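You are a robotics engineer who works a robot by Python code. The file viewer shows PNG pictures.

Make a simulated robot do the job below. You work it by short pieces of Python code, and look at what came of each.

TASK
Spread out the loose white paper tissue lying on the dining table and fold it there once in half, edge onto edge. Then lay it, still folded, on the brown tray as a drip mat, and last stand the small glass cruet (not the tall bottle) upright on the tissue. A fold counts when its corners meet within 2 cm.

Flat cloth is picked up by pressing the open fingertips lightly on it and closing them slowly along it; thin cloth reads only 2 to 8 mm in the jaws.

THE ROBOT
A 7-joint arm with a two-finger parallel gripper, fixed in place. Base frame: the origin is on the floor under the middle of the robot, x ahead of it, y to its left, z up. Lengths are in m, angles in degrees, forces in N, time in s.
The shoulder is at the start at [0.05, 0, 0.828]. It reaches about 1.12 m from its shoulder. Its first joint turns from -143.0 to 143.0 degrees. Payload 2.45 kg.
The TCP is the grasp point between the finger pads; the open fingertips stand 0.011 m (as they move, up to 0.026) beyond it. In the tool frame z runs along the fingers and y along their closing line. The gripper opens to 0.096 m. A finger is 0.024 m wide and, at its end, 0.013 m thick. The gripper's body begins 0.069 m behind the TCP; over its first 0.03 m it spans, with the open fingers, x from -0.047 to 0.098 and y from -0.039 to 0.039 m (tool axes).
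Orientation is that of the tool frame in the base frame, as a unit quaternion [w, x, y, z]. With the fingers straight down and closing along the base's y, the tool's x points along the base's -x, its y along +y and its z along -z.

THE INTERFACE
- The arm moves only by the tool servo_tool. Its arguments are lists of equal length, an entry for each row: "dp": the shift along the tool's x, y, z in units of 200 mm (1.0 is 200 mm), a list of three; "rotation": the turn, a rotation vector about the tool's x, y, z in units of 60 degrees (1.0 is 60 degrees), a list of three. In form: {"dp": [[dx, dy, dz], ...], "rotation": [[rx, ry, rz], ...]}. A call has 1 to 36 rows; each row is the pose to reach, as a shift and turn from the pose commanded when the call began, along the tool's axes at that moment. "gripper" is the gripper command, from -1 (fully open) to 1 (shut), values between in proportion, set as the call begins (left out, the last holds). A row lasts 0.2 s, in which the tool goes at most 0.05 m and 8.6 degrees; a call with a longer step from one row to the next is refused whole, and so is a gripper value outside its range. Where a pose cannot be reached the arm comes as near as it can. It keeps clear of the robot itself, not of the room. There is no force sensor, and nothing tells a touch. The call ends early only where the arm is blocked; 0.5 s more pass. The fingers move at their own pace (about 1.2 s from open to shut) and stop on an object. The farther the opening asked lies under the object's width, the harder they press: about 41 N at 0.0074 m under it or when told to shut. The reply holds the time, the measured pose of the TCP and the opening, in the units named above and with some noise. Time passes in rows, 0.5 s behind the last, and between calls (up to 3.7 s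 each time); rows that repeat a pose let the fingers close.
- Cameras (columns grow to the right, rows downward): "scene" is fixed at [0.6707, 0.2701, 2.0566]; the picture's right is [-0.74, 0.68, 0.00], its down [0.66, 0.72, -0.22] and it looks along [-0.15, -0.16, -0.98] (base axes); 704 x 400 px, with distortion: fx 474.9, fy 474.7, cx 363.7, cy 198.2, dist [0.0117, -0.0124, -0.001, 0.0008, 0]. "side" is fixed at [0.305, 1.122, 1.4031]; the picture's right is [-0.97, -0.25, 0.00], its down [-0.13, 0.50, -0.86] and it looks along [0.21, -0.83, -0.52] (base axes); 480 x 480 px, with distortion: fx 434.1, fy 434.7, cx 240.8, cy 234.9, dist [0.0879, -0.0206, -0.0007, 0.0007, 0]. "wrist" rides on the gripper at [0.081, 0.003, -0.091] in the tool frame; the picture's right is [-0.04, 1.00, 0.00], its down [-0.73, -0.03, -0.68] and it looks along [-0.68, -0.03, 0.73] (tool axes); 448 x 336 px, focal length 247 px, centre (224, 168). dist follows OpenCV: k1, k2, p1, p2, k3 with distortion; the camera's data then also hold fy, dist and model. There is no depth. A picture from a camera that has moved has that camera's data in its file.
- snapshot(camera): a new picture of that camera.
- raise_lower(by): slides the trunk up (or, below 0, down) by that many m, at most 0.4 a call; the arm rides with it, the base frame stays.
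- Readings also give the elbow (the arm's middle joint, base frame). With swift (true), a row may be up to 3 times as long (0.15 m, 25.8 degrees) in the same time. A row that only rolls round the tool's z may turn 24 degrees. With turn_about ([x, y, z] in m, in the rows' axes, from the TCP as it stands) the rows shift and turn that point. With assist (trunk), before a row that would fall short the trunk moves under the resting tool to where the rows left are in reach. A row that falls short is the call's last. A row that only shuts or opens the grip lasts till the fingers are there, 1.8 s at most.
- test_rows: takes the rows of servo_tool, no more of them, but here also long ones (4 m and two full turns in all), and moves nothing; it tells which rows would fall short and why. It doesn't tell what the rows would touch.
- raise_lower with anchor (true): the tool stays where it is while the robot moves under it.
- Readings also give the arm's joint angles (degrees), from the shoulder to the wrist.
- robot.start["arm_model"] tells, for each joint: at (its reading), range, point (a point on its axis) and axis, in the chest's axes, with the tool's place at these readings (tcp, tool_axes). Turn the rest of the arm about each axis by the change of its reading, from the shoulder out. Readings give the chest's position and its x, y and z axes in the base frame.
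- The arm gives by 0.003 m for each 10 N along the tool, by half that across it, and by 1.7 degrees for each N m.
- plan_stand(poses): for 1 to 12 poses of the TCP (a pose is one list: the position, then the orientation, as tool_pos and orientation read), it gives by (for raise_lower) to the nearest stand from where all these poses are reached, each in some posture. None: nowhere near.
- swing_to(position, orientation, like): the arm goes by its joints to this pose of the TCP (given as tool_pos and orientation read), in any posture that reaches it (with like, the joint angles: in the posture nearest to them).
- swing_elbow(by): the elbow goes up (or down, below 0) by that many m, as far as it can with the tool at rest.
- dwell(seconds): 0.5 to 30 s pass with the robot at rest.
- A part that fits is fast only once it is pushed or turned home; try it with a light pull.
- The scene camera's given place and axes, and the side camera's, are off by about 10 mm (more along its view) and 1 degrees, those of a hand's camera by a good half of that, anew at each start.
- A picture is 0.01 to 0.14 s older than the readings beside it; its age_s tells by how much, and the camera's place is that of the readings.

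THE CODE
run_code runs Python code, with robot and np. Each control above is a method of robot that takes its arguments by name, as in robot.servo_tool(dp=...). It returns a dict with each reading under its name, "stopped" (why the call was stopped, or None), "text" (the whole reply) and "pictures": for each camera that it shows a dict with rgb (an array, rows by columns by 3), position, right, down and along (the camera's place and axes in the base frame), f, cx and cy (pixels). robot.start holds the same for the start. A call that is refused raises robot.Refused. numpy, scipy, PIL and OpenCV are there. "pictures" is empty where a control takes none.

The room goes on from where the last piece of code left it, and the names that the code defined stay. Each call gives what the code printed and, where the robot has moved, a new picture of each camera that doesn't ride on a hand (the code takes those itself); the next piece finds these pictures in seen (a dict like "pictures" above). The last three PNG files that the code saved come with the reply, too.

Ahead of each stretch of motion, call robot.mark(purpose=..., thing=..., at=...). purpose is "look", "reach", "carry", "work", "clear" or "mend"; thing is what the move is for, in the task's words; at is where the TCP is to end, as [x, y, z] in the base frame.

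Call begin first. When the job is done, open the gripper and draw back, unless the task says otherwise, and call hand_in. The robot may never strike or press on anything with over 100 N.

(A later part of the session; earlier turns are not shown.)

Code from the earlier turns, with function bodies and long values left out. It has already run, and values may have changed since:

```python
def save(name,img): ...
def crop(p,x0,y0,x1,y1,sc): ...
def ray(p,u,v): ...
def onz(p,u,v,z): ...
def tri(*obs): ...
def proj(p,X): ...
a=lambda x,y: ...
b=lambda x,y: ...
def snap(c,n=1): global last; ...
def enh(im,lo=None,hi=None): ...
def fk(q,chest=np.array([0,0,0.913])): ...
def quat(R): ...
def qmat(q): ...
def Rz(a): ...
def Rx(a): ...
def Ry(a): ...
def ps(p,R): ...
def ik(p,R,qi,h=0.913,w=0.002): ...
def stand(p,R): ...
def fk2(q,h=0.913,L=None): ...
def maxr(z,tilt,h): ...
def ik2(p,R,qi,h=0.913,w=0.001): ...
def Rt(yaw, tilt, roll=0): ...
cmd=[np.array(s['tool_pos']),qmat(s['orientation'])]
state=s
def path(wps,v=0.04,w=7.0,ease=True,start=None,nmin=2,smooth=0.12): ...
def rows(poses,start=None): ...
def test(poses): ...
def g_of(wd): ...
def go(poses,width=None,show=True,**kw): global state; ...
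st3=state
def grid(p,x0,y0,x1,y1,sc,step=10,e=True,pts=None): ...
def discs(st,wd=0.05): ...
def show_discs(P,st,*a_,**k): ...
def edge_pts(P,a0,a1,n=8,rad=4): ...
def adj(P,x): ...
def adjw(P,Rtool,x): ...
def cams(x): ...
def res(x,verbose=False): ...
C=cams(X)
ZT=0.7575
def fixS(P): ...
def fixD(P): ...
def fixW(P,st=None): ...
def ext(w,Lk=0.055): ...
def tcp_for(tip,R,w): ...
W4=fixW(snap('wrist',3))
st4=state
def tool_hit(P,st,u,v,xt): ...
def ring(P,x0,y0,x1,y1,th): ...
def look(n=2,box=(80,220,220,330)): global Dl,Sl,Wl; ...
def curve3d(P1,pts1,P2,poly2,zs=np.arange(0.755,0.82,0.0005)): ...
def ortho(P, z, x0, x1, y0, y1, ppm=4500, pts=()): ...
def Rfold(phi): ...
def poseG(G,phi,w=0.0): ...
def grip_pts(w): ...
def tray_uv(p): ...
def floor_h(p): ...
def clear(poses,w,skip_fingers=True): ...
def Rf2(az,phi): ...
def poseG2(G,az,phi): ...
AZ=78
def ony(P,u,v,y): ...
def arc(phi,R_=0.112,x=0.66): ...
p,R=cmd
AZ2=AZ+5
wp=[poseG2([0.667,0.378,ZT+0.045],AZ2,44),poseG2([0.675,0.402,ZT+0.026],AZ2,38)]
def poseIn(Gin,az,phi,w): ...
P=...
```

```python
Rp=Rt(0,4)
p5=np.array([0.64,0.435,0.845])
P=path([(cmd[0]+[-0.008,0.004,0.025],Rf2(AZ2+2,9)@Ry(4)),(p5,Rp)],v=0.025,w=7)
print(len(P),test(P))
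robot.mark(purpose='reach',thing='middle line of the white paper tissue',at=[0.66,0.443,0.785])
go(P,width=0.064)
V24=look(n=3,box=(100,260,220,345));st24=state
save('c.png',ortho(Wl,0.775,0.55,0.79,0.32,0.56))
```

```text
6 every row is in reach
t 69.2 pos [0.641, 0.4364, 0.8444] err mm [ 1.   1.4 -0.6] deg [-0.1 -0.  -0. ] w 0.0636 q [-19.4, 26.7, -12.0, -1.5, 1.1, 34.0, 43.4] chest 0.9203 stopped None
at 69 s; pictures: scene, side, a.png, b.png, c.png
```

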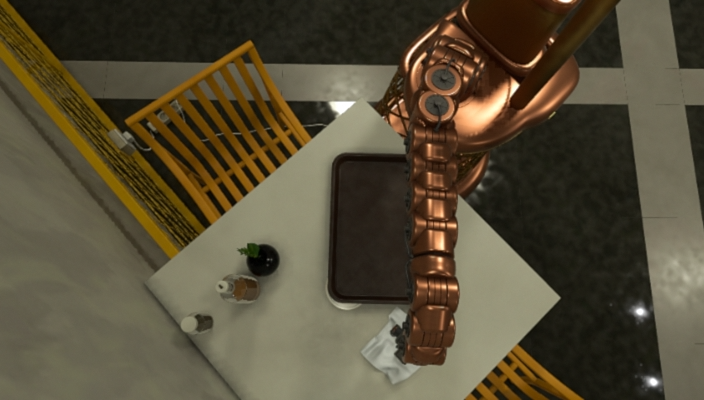

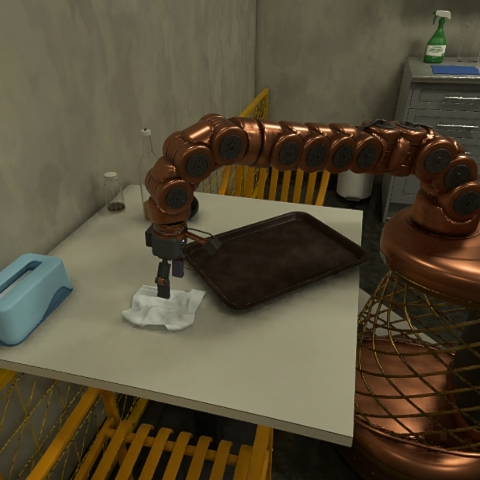

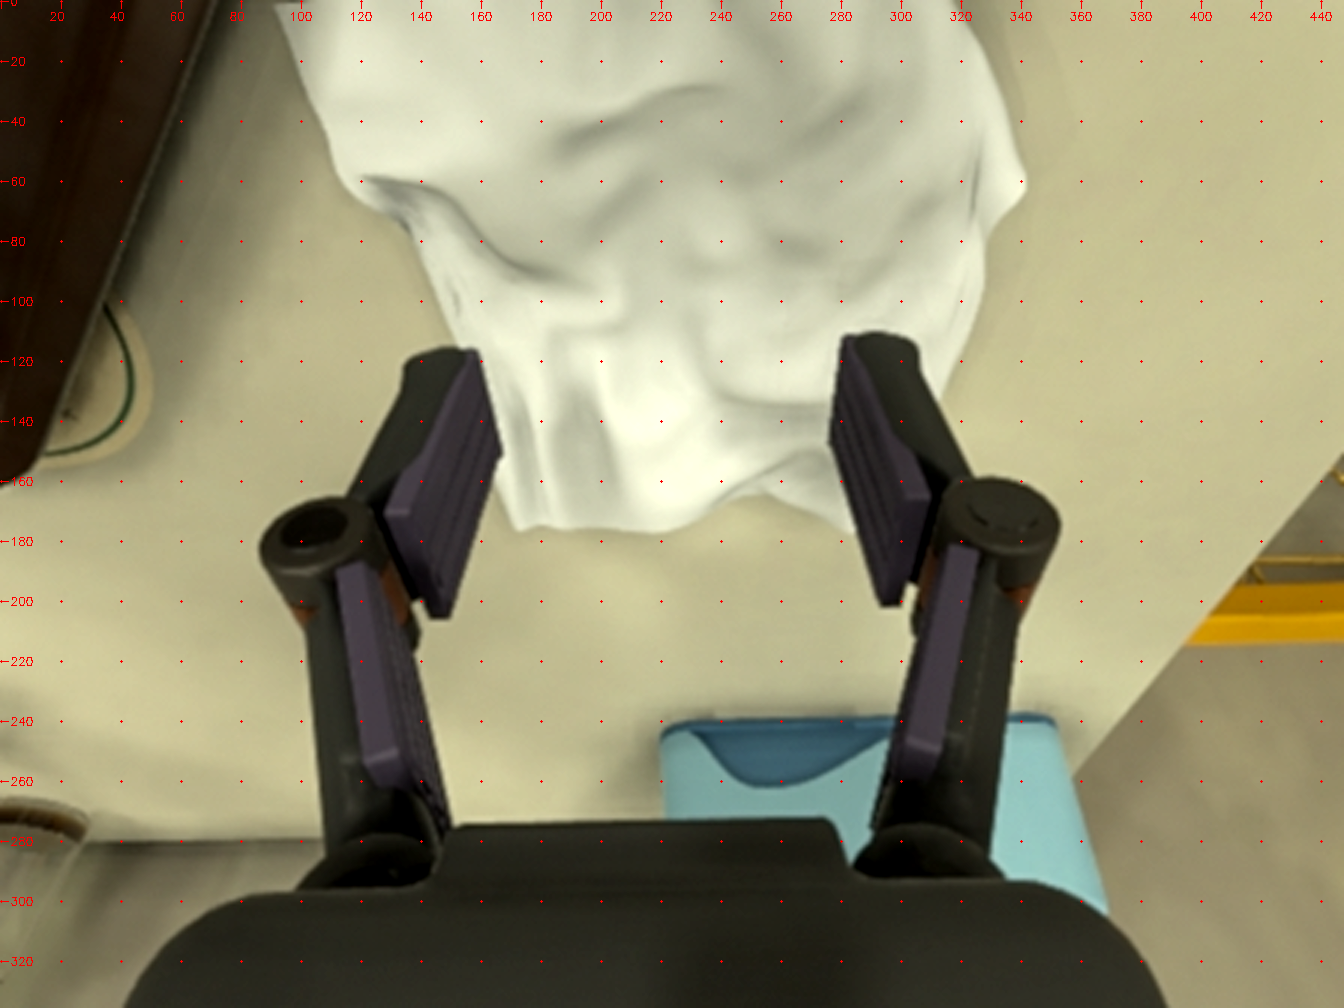

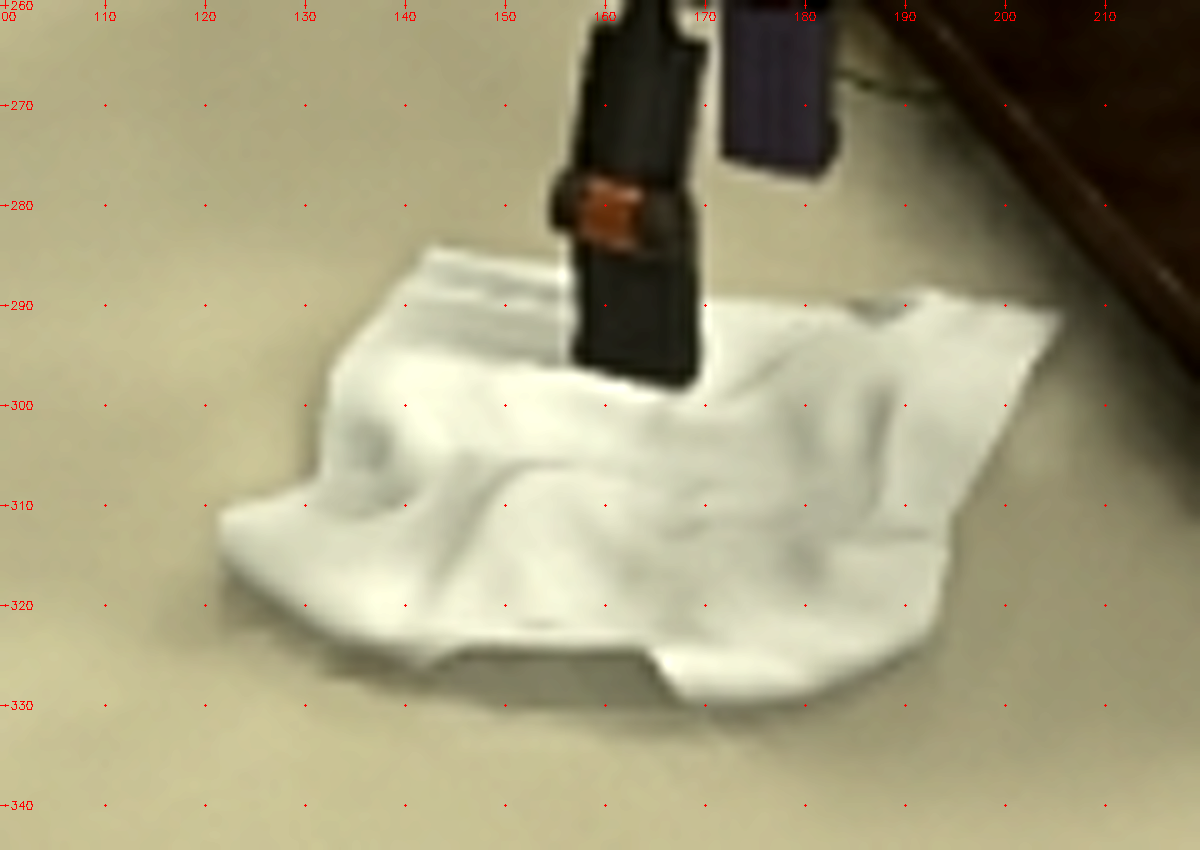

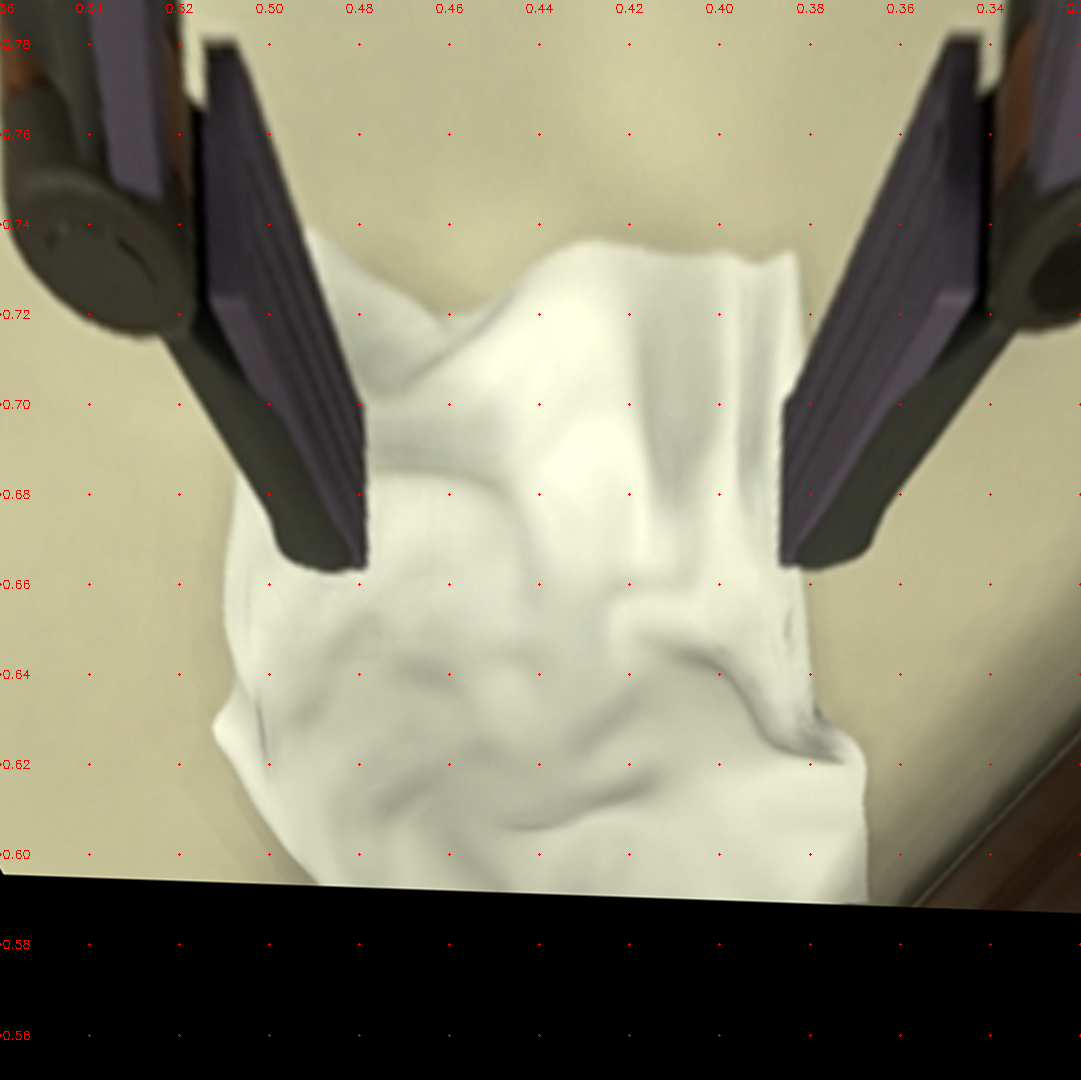

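```python
W24,D24,S24=V24
print('A',tri((W24,172,177),(D24,142.3,284.3)),'B',tri((W24,91,2),(D24,205.7,291)))
print('Dfold',tri((W24,284,177),(D24,121.5,311)),'Chinge',tri((W24,342,60),(D24,168,329)))
print('pad top',tool_hit(C['W3'],st3,351.5,184,0.0118),tool_hit(W4,st4,208,162,0.0118))
Rp=Rt(2,7)
XC,YC=0.664,0.442
pP=tcp_for([XC,YC,ZT+0.001],Rp,0.06)
P=path([(pP+[0,0,0.028],Rp),(pP+[0,0,0.008],Rp)],v=0.016)+[(pP+[0,0,0.003],Rp),(pP,Rp)]
print(len(P),test(P+[(pP+[0,0,0.03],Rp)]))
robot.mark(purpose='work',thing='pinch a crease along the middle of the white paper tissue',at=pP.tolist())
go(P,width=0.06)
V25=look(box=(100,260,220,345));st25=state
```

```text
A (array([0.7446, 0.3807, 0.7647]), [0.001267311462018108, 0.0012673114620180325]) B (array([0.5938, 0.3579, 0.7553]), [0.0004847023627315536, 0.0004847023627312811])
Dfold (array([0.7372, 0.4916, 0.7759]), [0.000404225494734553, 0.0004042254947347285]) Chinge (array([0.6243, 0.5134, 0.7717]), [0.0034200234886804007, 0.0034200234886805157])
pad top [ 0.0118  0.0493 -0.031 ] [ 0.0118 -0.0044 -0.018 ]
8 every row is in reach
t 70.9 pos [0.6616, 0.4427, 0.7844] err mm [0.3 0.8 2.3] deg [0.1 0.  0.2] w 0.0601 q [-23.3, 27.6, -9.6, 0.3, -2.1, 30.0, 40.2] chest 0.9168 stopped None
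at 71 s; pictures: scene, side, a.png, b.png
```

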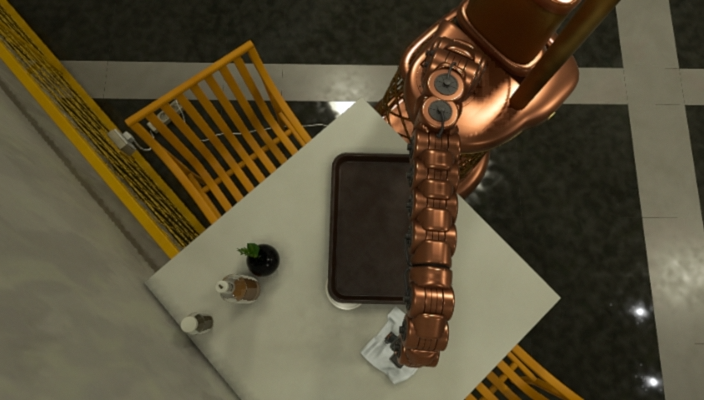

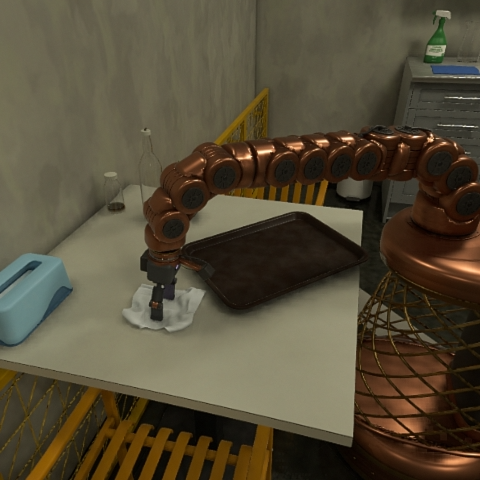

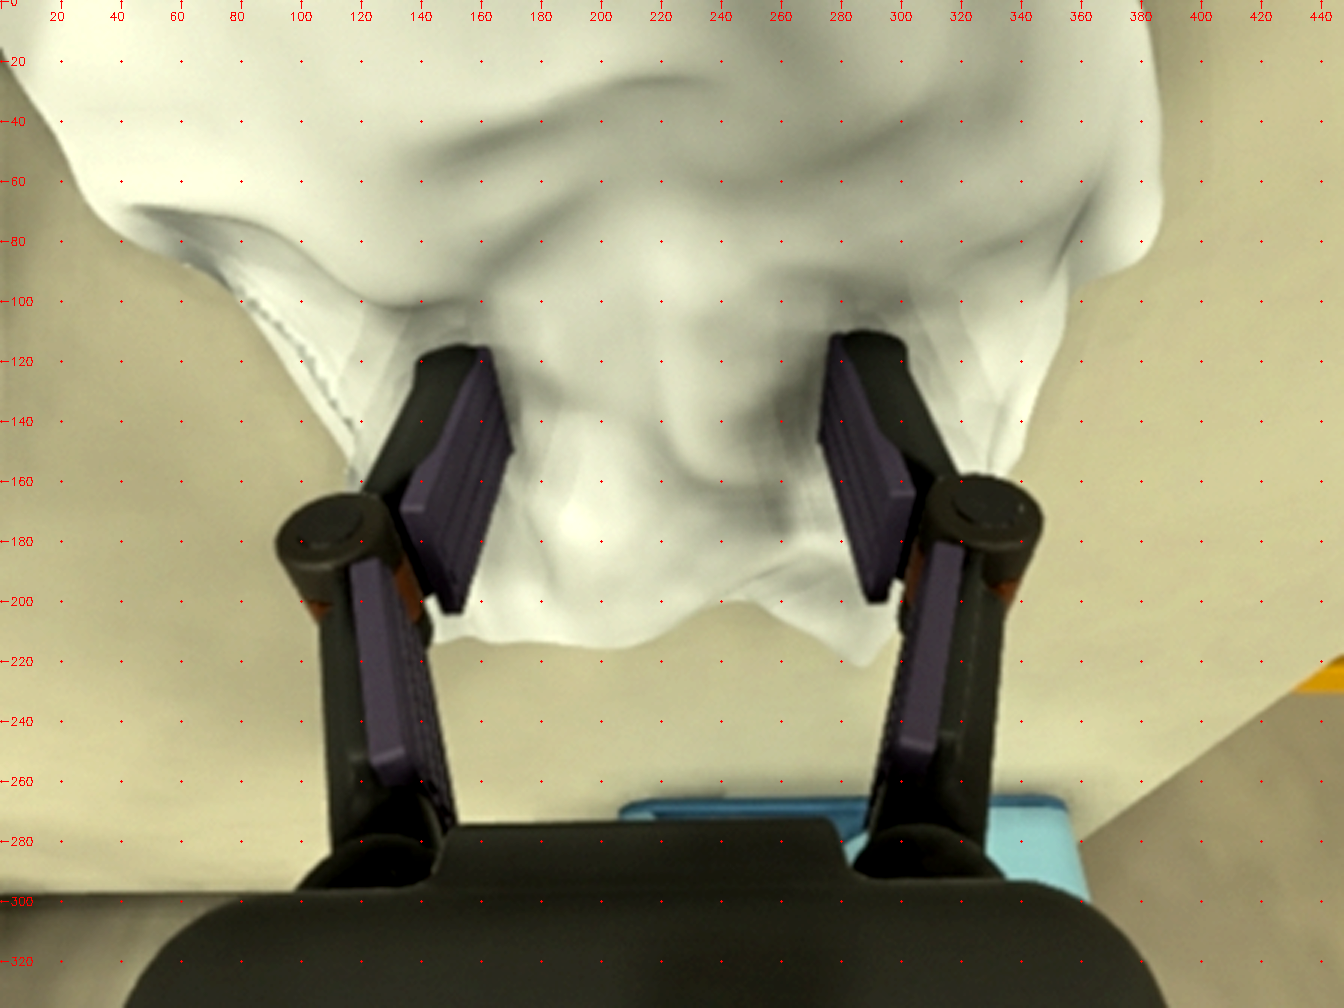

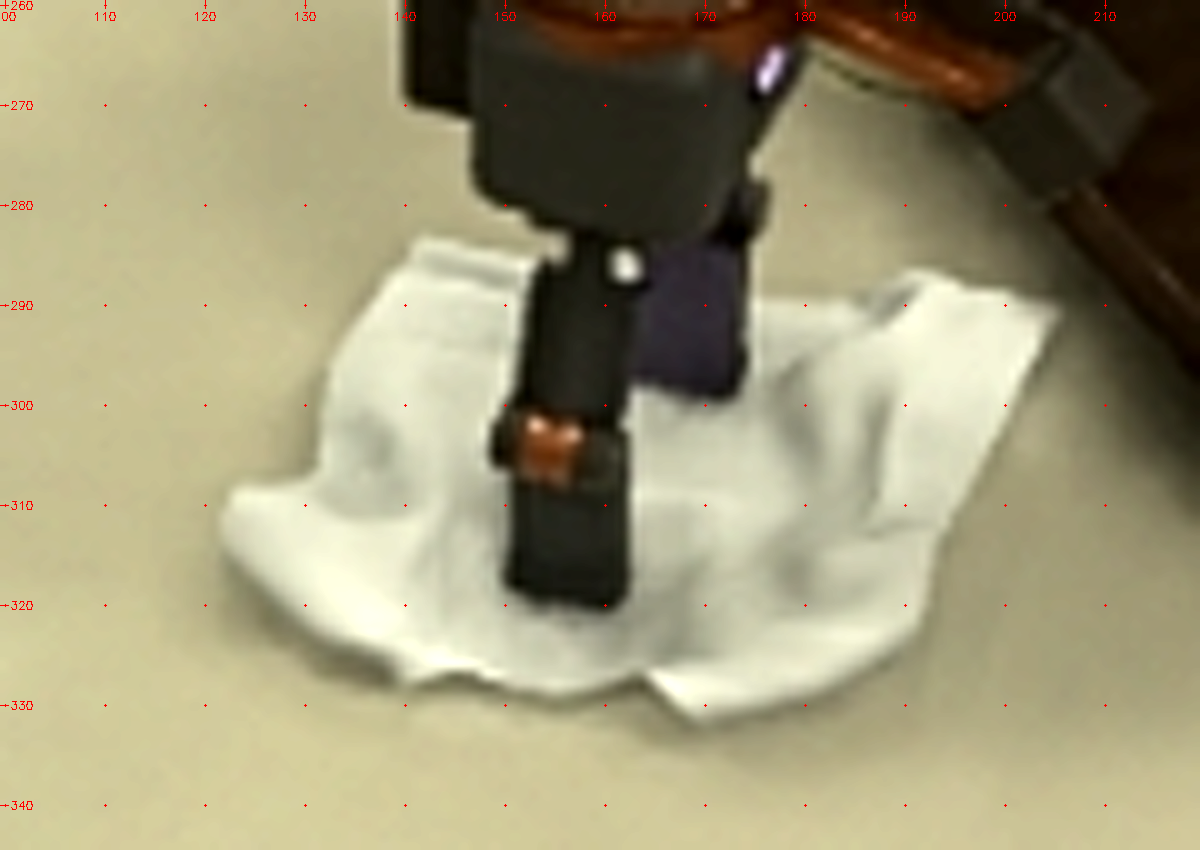

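```python
p=tcp_for([XC,YC,ZT+0.0025],Rp,0.046)
go([(p,Rp)],width=0.046)
Wa=fixW(snap('wrist',1));Da=fixD(snap('side',1))
p2=tcp_for([XC,YC,ZT+0.009],Rp,0.033)
go([(p*0.5+p2*0.5,Rp),(p2,Rp)],width=0.033)
V26=look(box=(100,260,220,345));st26=state
save('c.png',grid(Wa,0,0,448,336,2,step=20))
```

```text
t 72.1 pos [0.6602, 0.4427, 0.7873] err mm [-0.8  0.8  1.5] deg [ 0.1 -0.2  0.1] w 0.044 q [-23.3, 27.4, -9.6, 0.5, -1.9, 30.0, 40.3] chest 0.9167 stopped None
t 72.9 pos [0.6602, 0.4422, 0.7933] err mm [-0.7  0.3 -0.1] deg [ 0.1 -0.2  0.1] w 0.0318 q [-23.4, 27.4, -9.5, 0.2, -1.9, 30.4, 40.1] chest 0.9166 stopped None
at 73 s; pictures: scene, side, a.png, b.png, c.png
```

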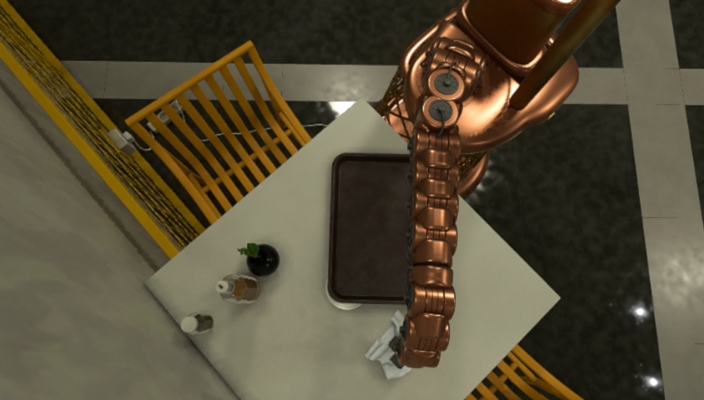

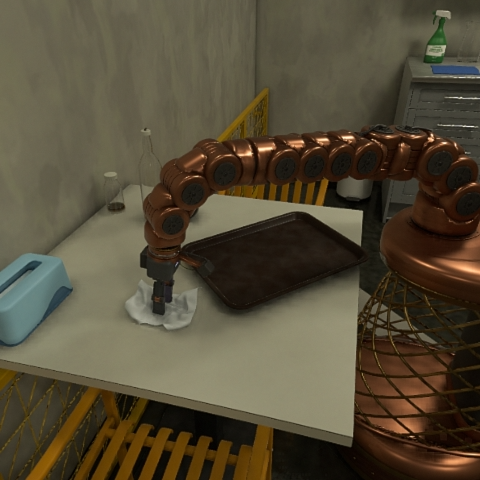

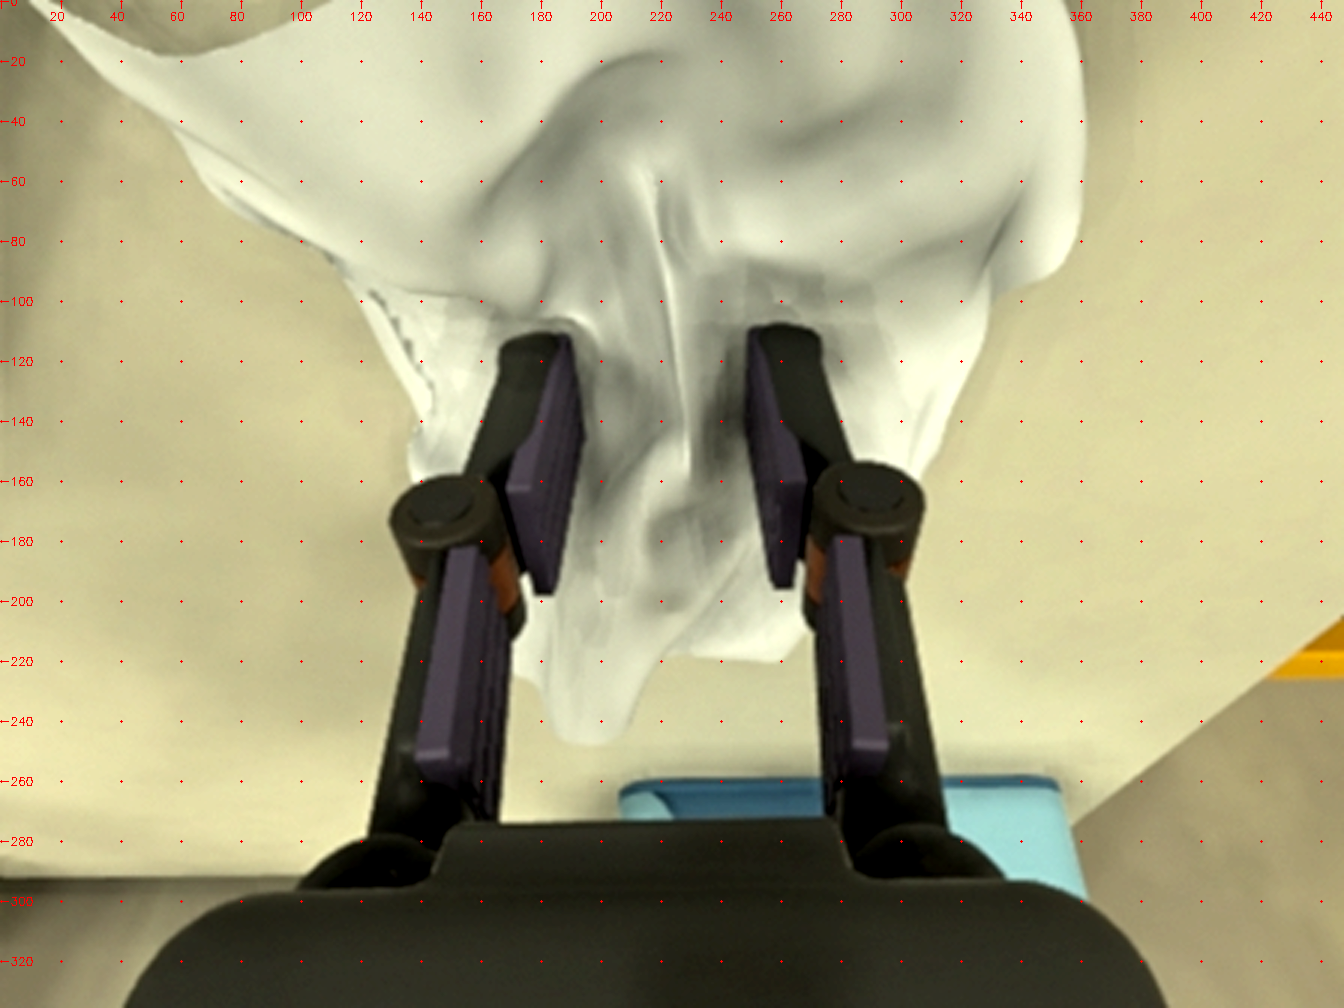

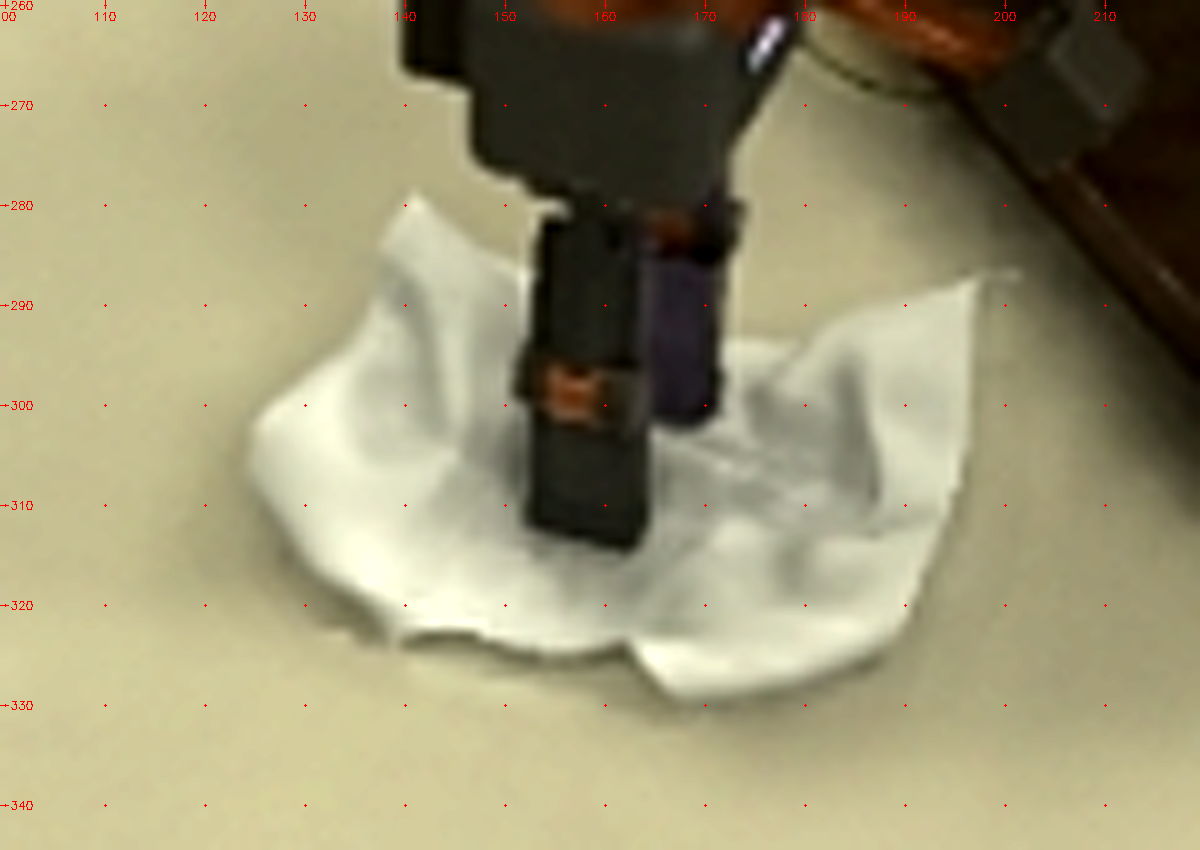

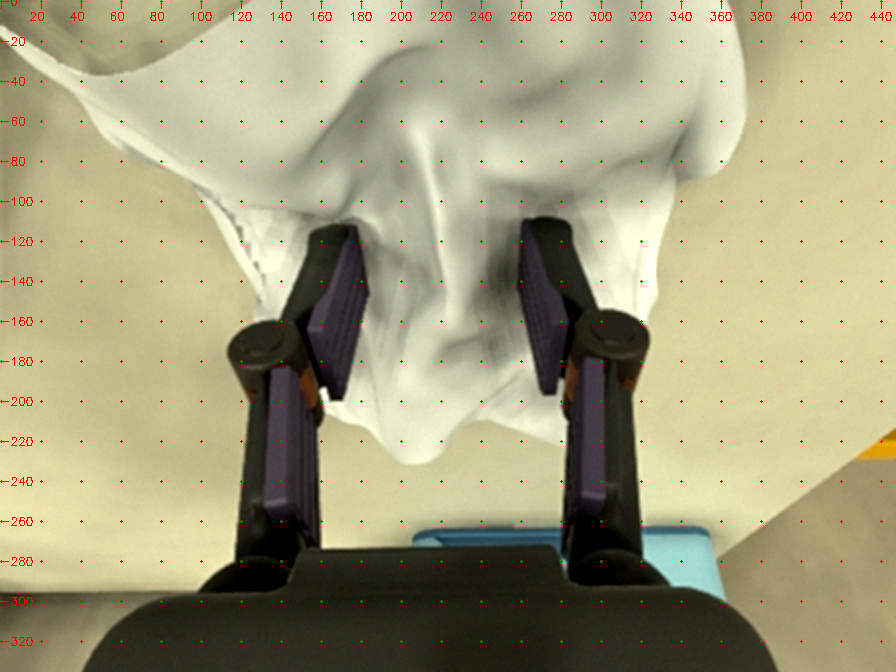

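```python
p3=tcp_for([XC,YC,ZT+0.017],Rp,0.018)
go([(p2*0.6+p3*0.4,Rp),(p3,Rp)],width=0.018)
V27=look(box=(100,260,220,345));st27=state
```

```text
t 74.1 pos [0.6613, 0.4415, 0.8006] err mm [ 0.5 -0.4 -1.2] deg [ 0.1 -0.1  0.2] w 0.0174 q [-23.5, 27.2, -9.5, 0.1, -1.8, 30.7, 40.0] chest 0.9167 stopped None
at 74 s; pictures: scene, side, a.png, b.png
```

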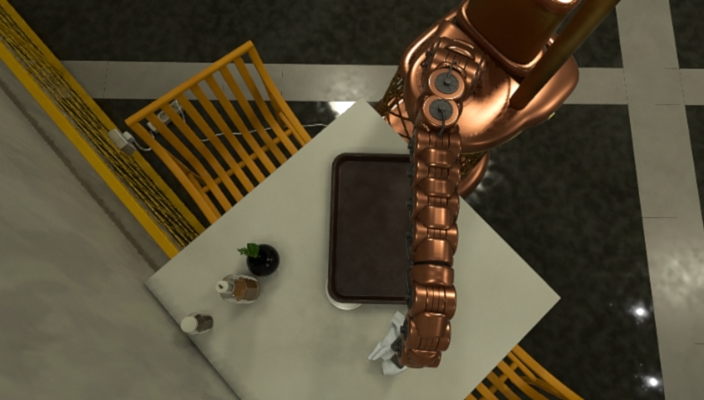

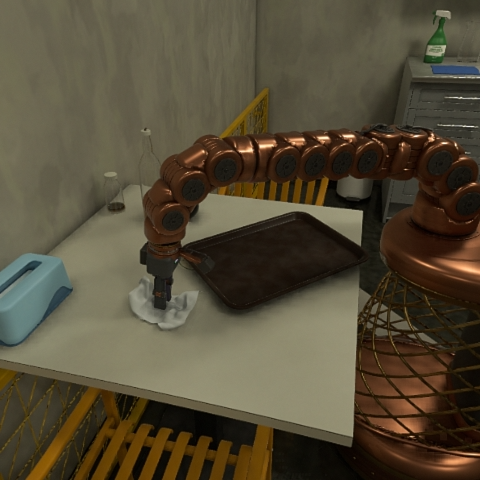

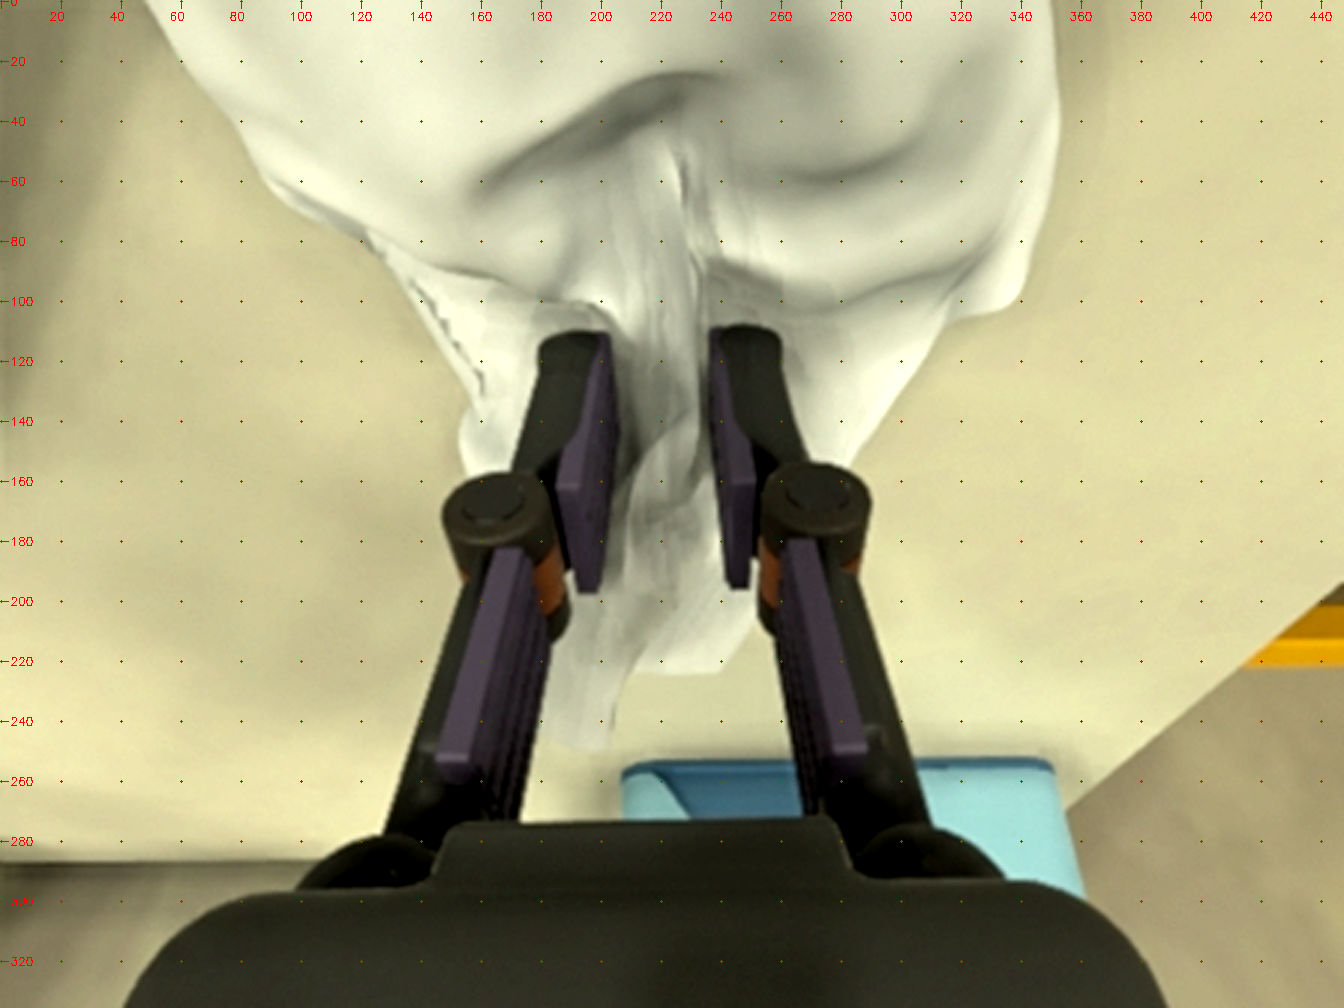

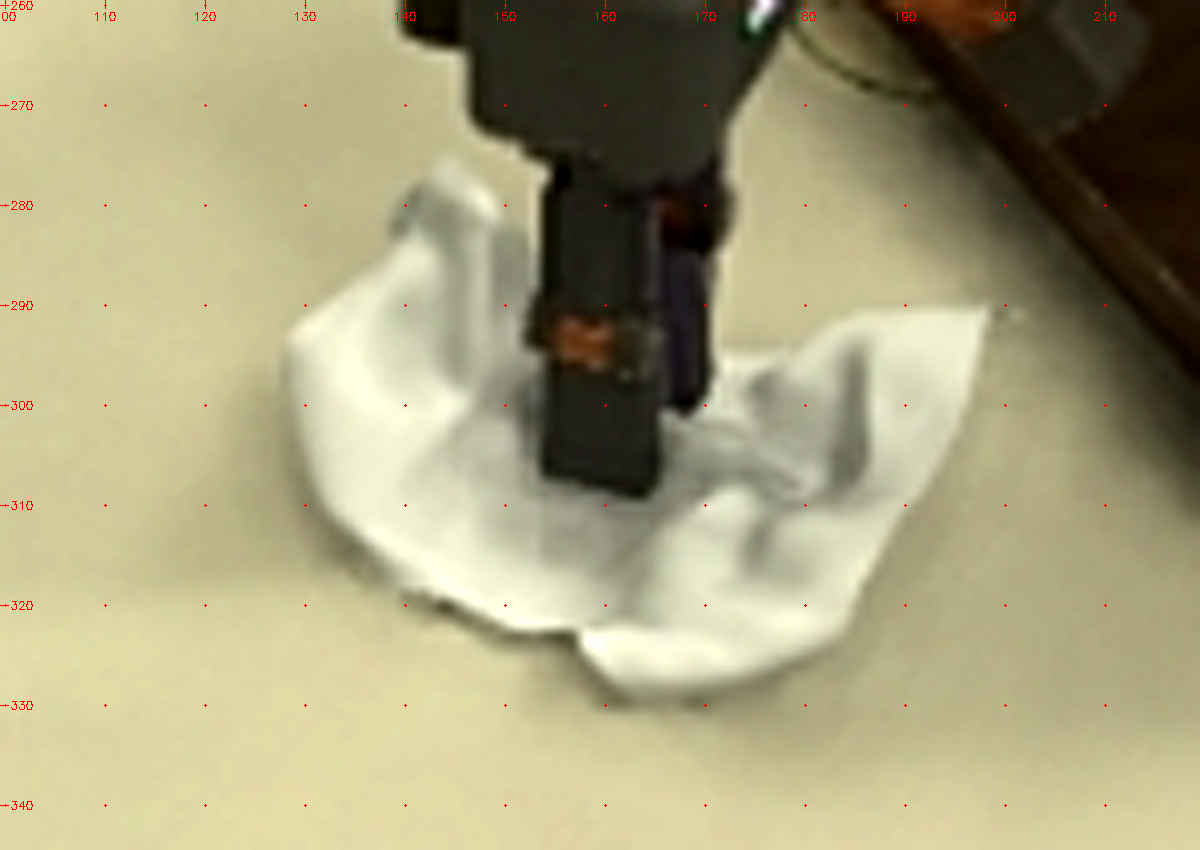

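```python
p4=tcp_for([XC,YC,ZT+0.06],Rp,0.011)
P=path([(p4,Rp)],v=0.012)
print(test(P))
go(P,width=0.011)
V28=look(box=(100,245,220,345));st28=state
save('c.png',ortho(Sl,0.80,0.55,0.79,0.32,0.56))
```

```text
every row is in reach
t 75.9 pos [0.6608, 0.4422, 0.8437] err mm [-0.1  0.3 -0.9] deg [0.1 0.  0.1] w 0.0092 q [-28.5, 26.8, -6.0, -1.3, -2.3, 33.0, 37.9] chest 0.9162 stopped None
at 76 s; pictures: scene, side, a.png, b.png, c.png
```

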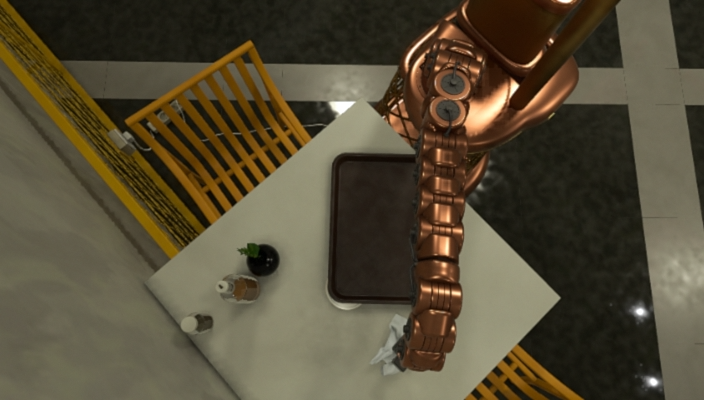

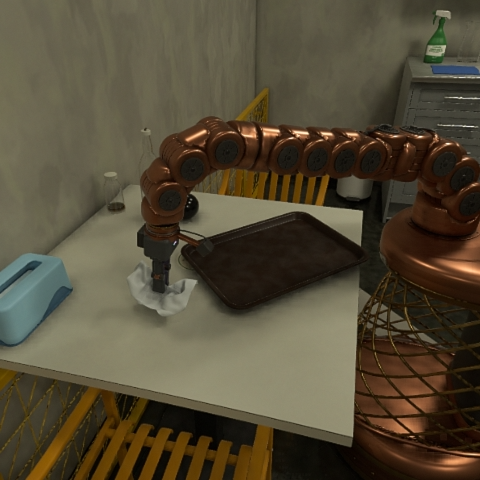

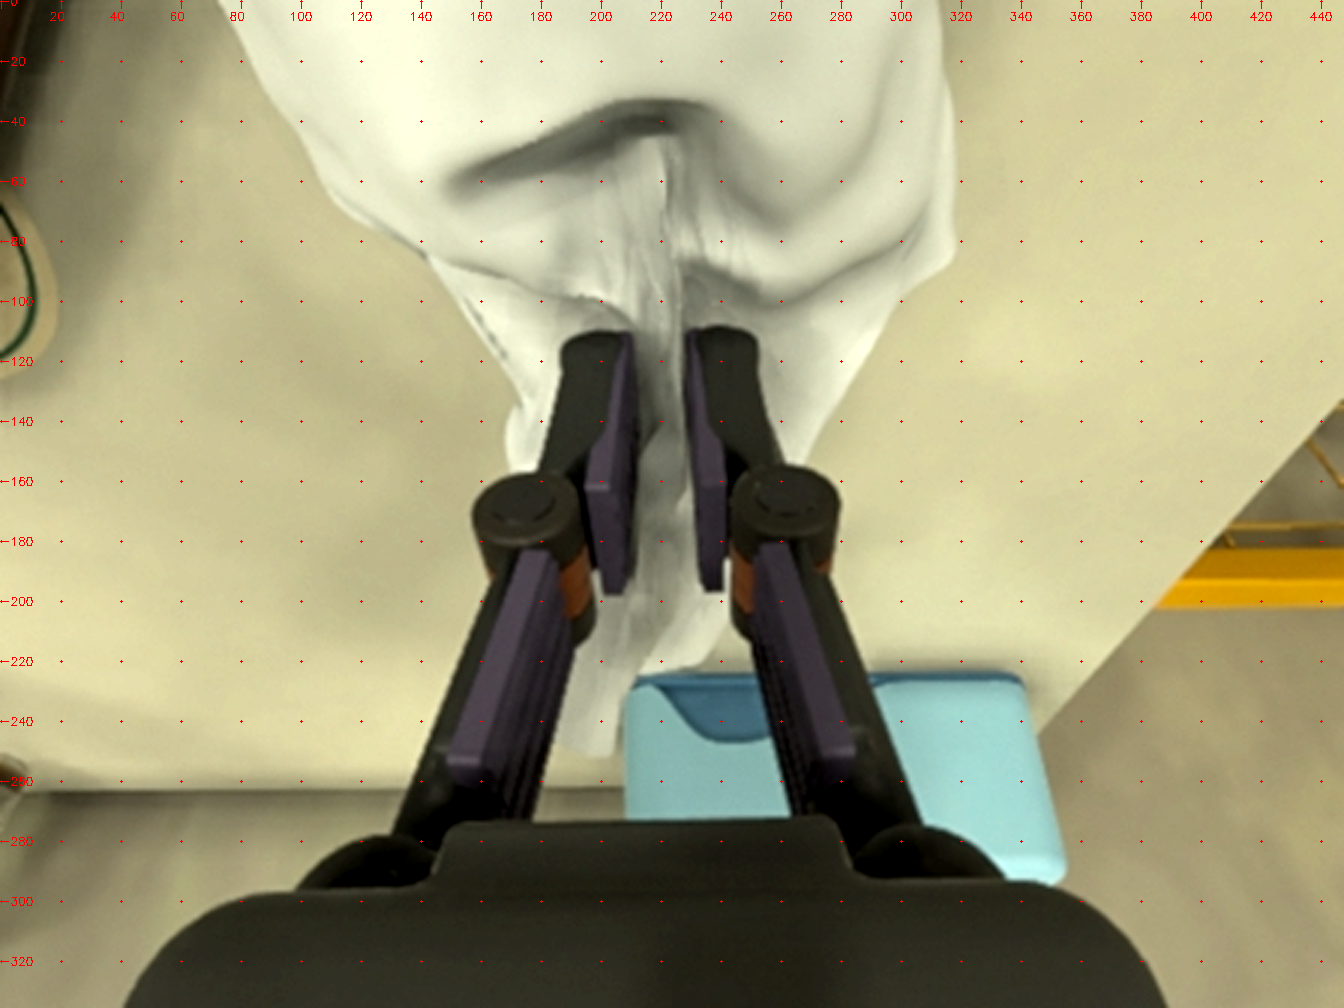

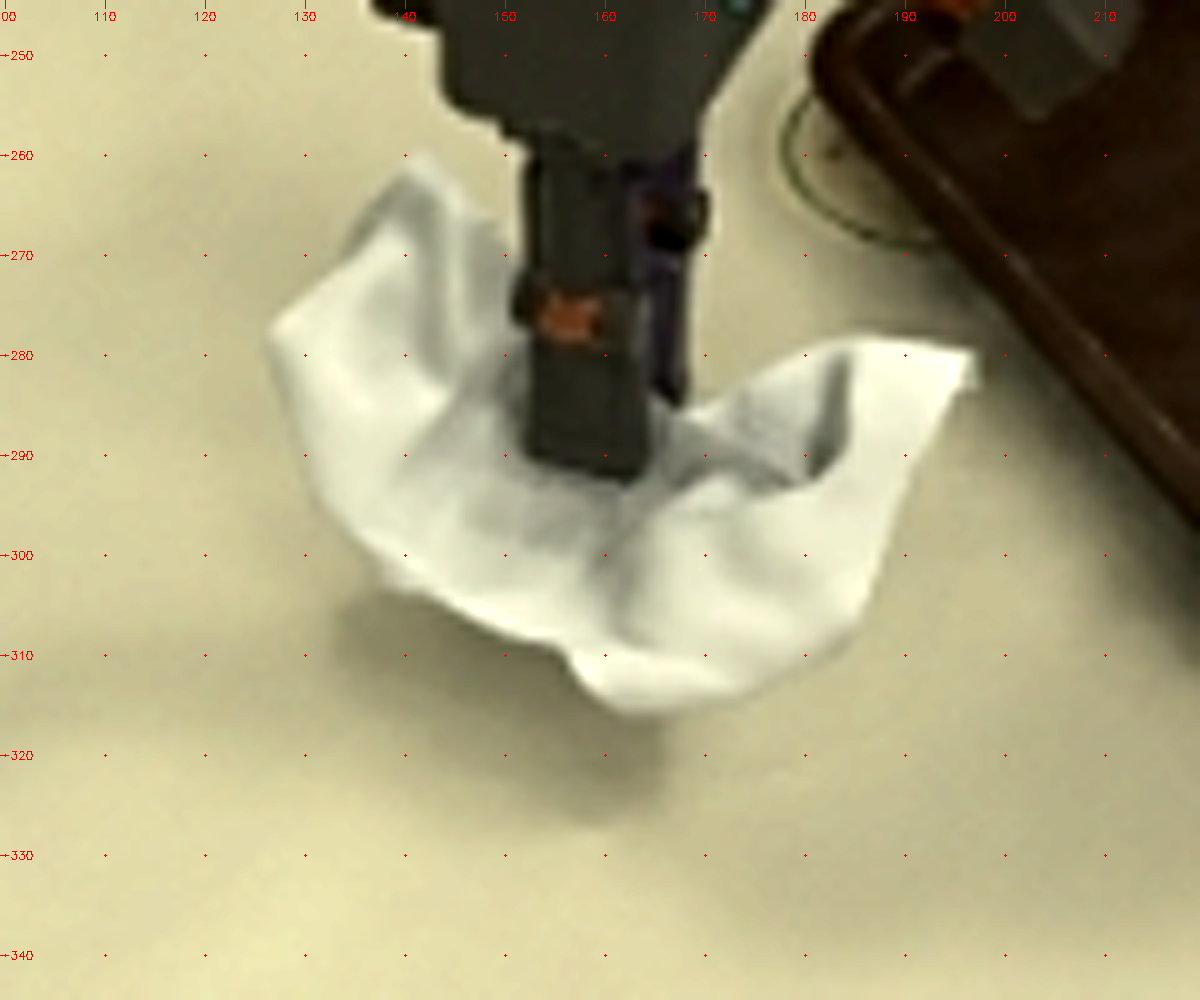

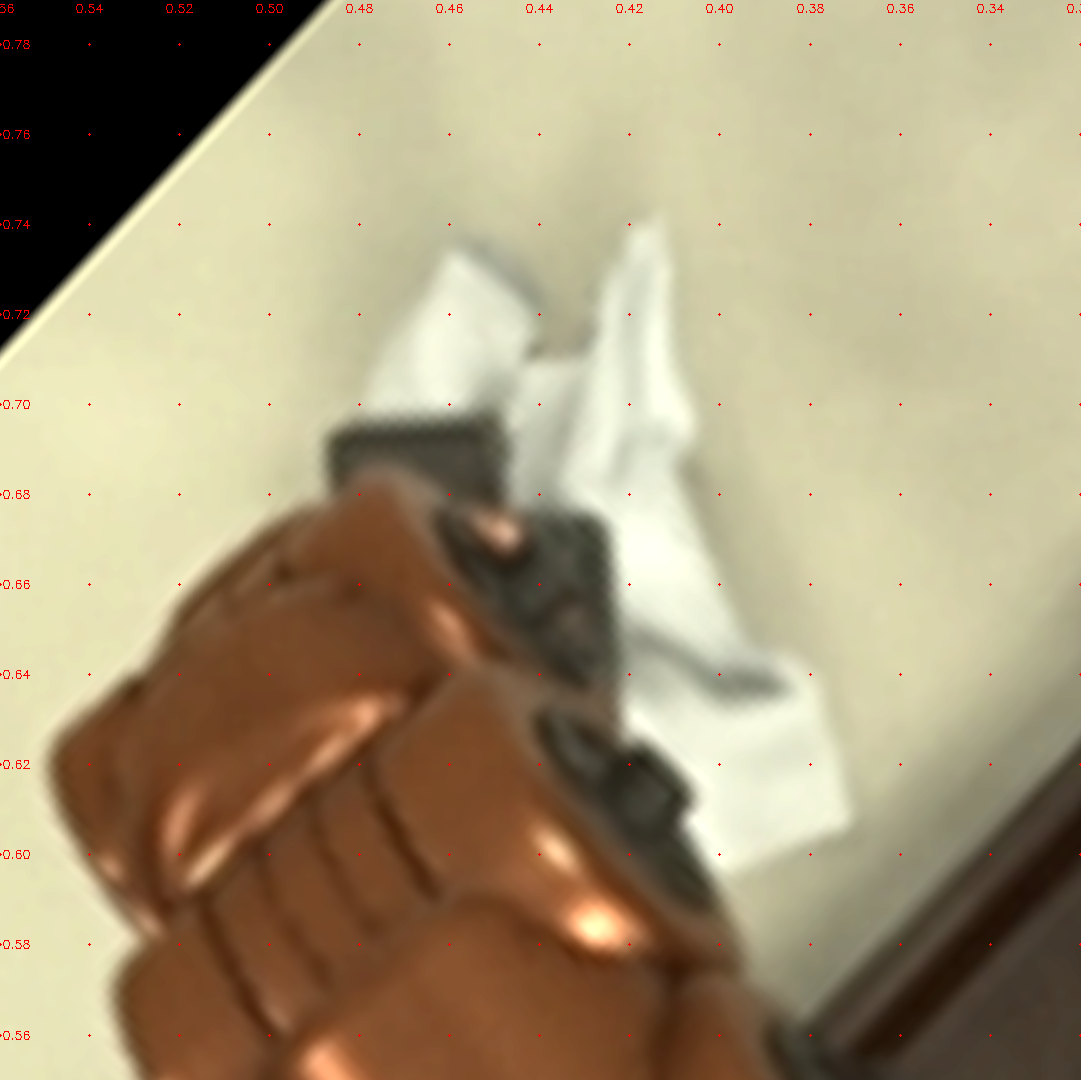

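```python
p5=tcp_for([XC,YC,ZT+0.022],Rp,0.011)
robot.mark(purpose='mend',thing='white paper tissue that bunched in the pinch',at=p5.tolist())
go(path([(p5,Rp)],v=0.014))
p6=tcp_for([XC,YC,ZT+0.026],Rp,0.07);p7=np.array([0.635,0.442,0.85])
go([(p5,Rp),(p5*0.5+p6*0.5,Rp),(p6,Rp),(p6+[0,0,0.01],Rp)]+path([(p7,Rt(2,4))],v=0.022,start=(p6+[0,0,0.01],Rp)),width=0.075)
V29=look(n=3,box=(100,255,220,345));st29=state
save('c.png',ortho(Wl,0.78,0.55,0.79,0.32,0.56))
```

```text
t 77.7 pos [0.6619, 0.4439, 0.8063] err mm [ 1.   2.  -0.3] deg [-0.   0.   0.2] w 0.0092 q [-27.9, 26.7, -6.5, 0.8, -2.1, 30.3, 38.5] chest 0.9162 stopped None
t 81.2 pos [0.6346, 0.4427, 0.851] err mm [-0.4  0.7  1. ] deg [ 0.3 -0.1  0.2] w 0.0754 q [-28.4, 24.9, -6.4, 1.4, 0.9, 32.0, 38.8] chest 0.9162 stopped None
at 81 s; pictures: scene, side, a.png, b.png, c.png
```

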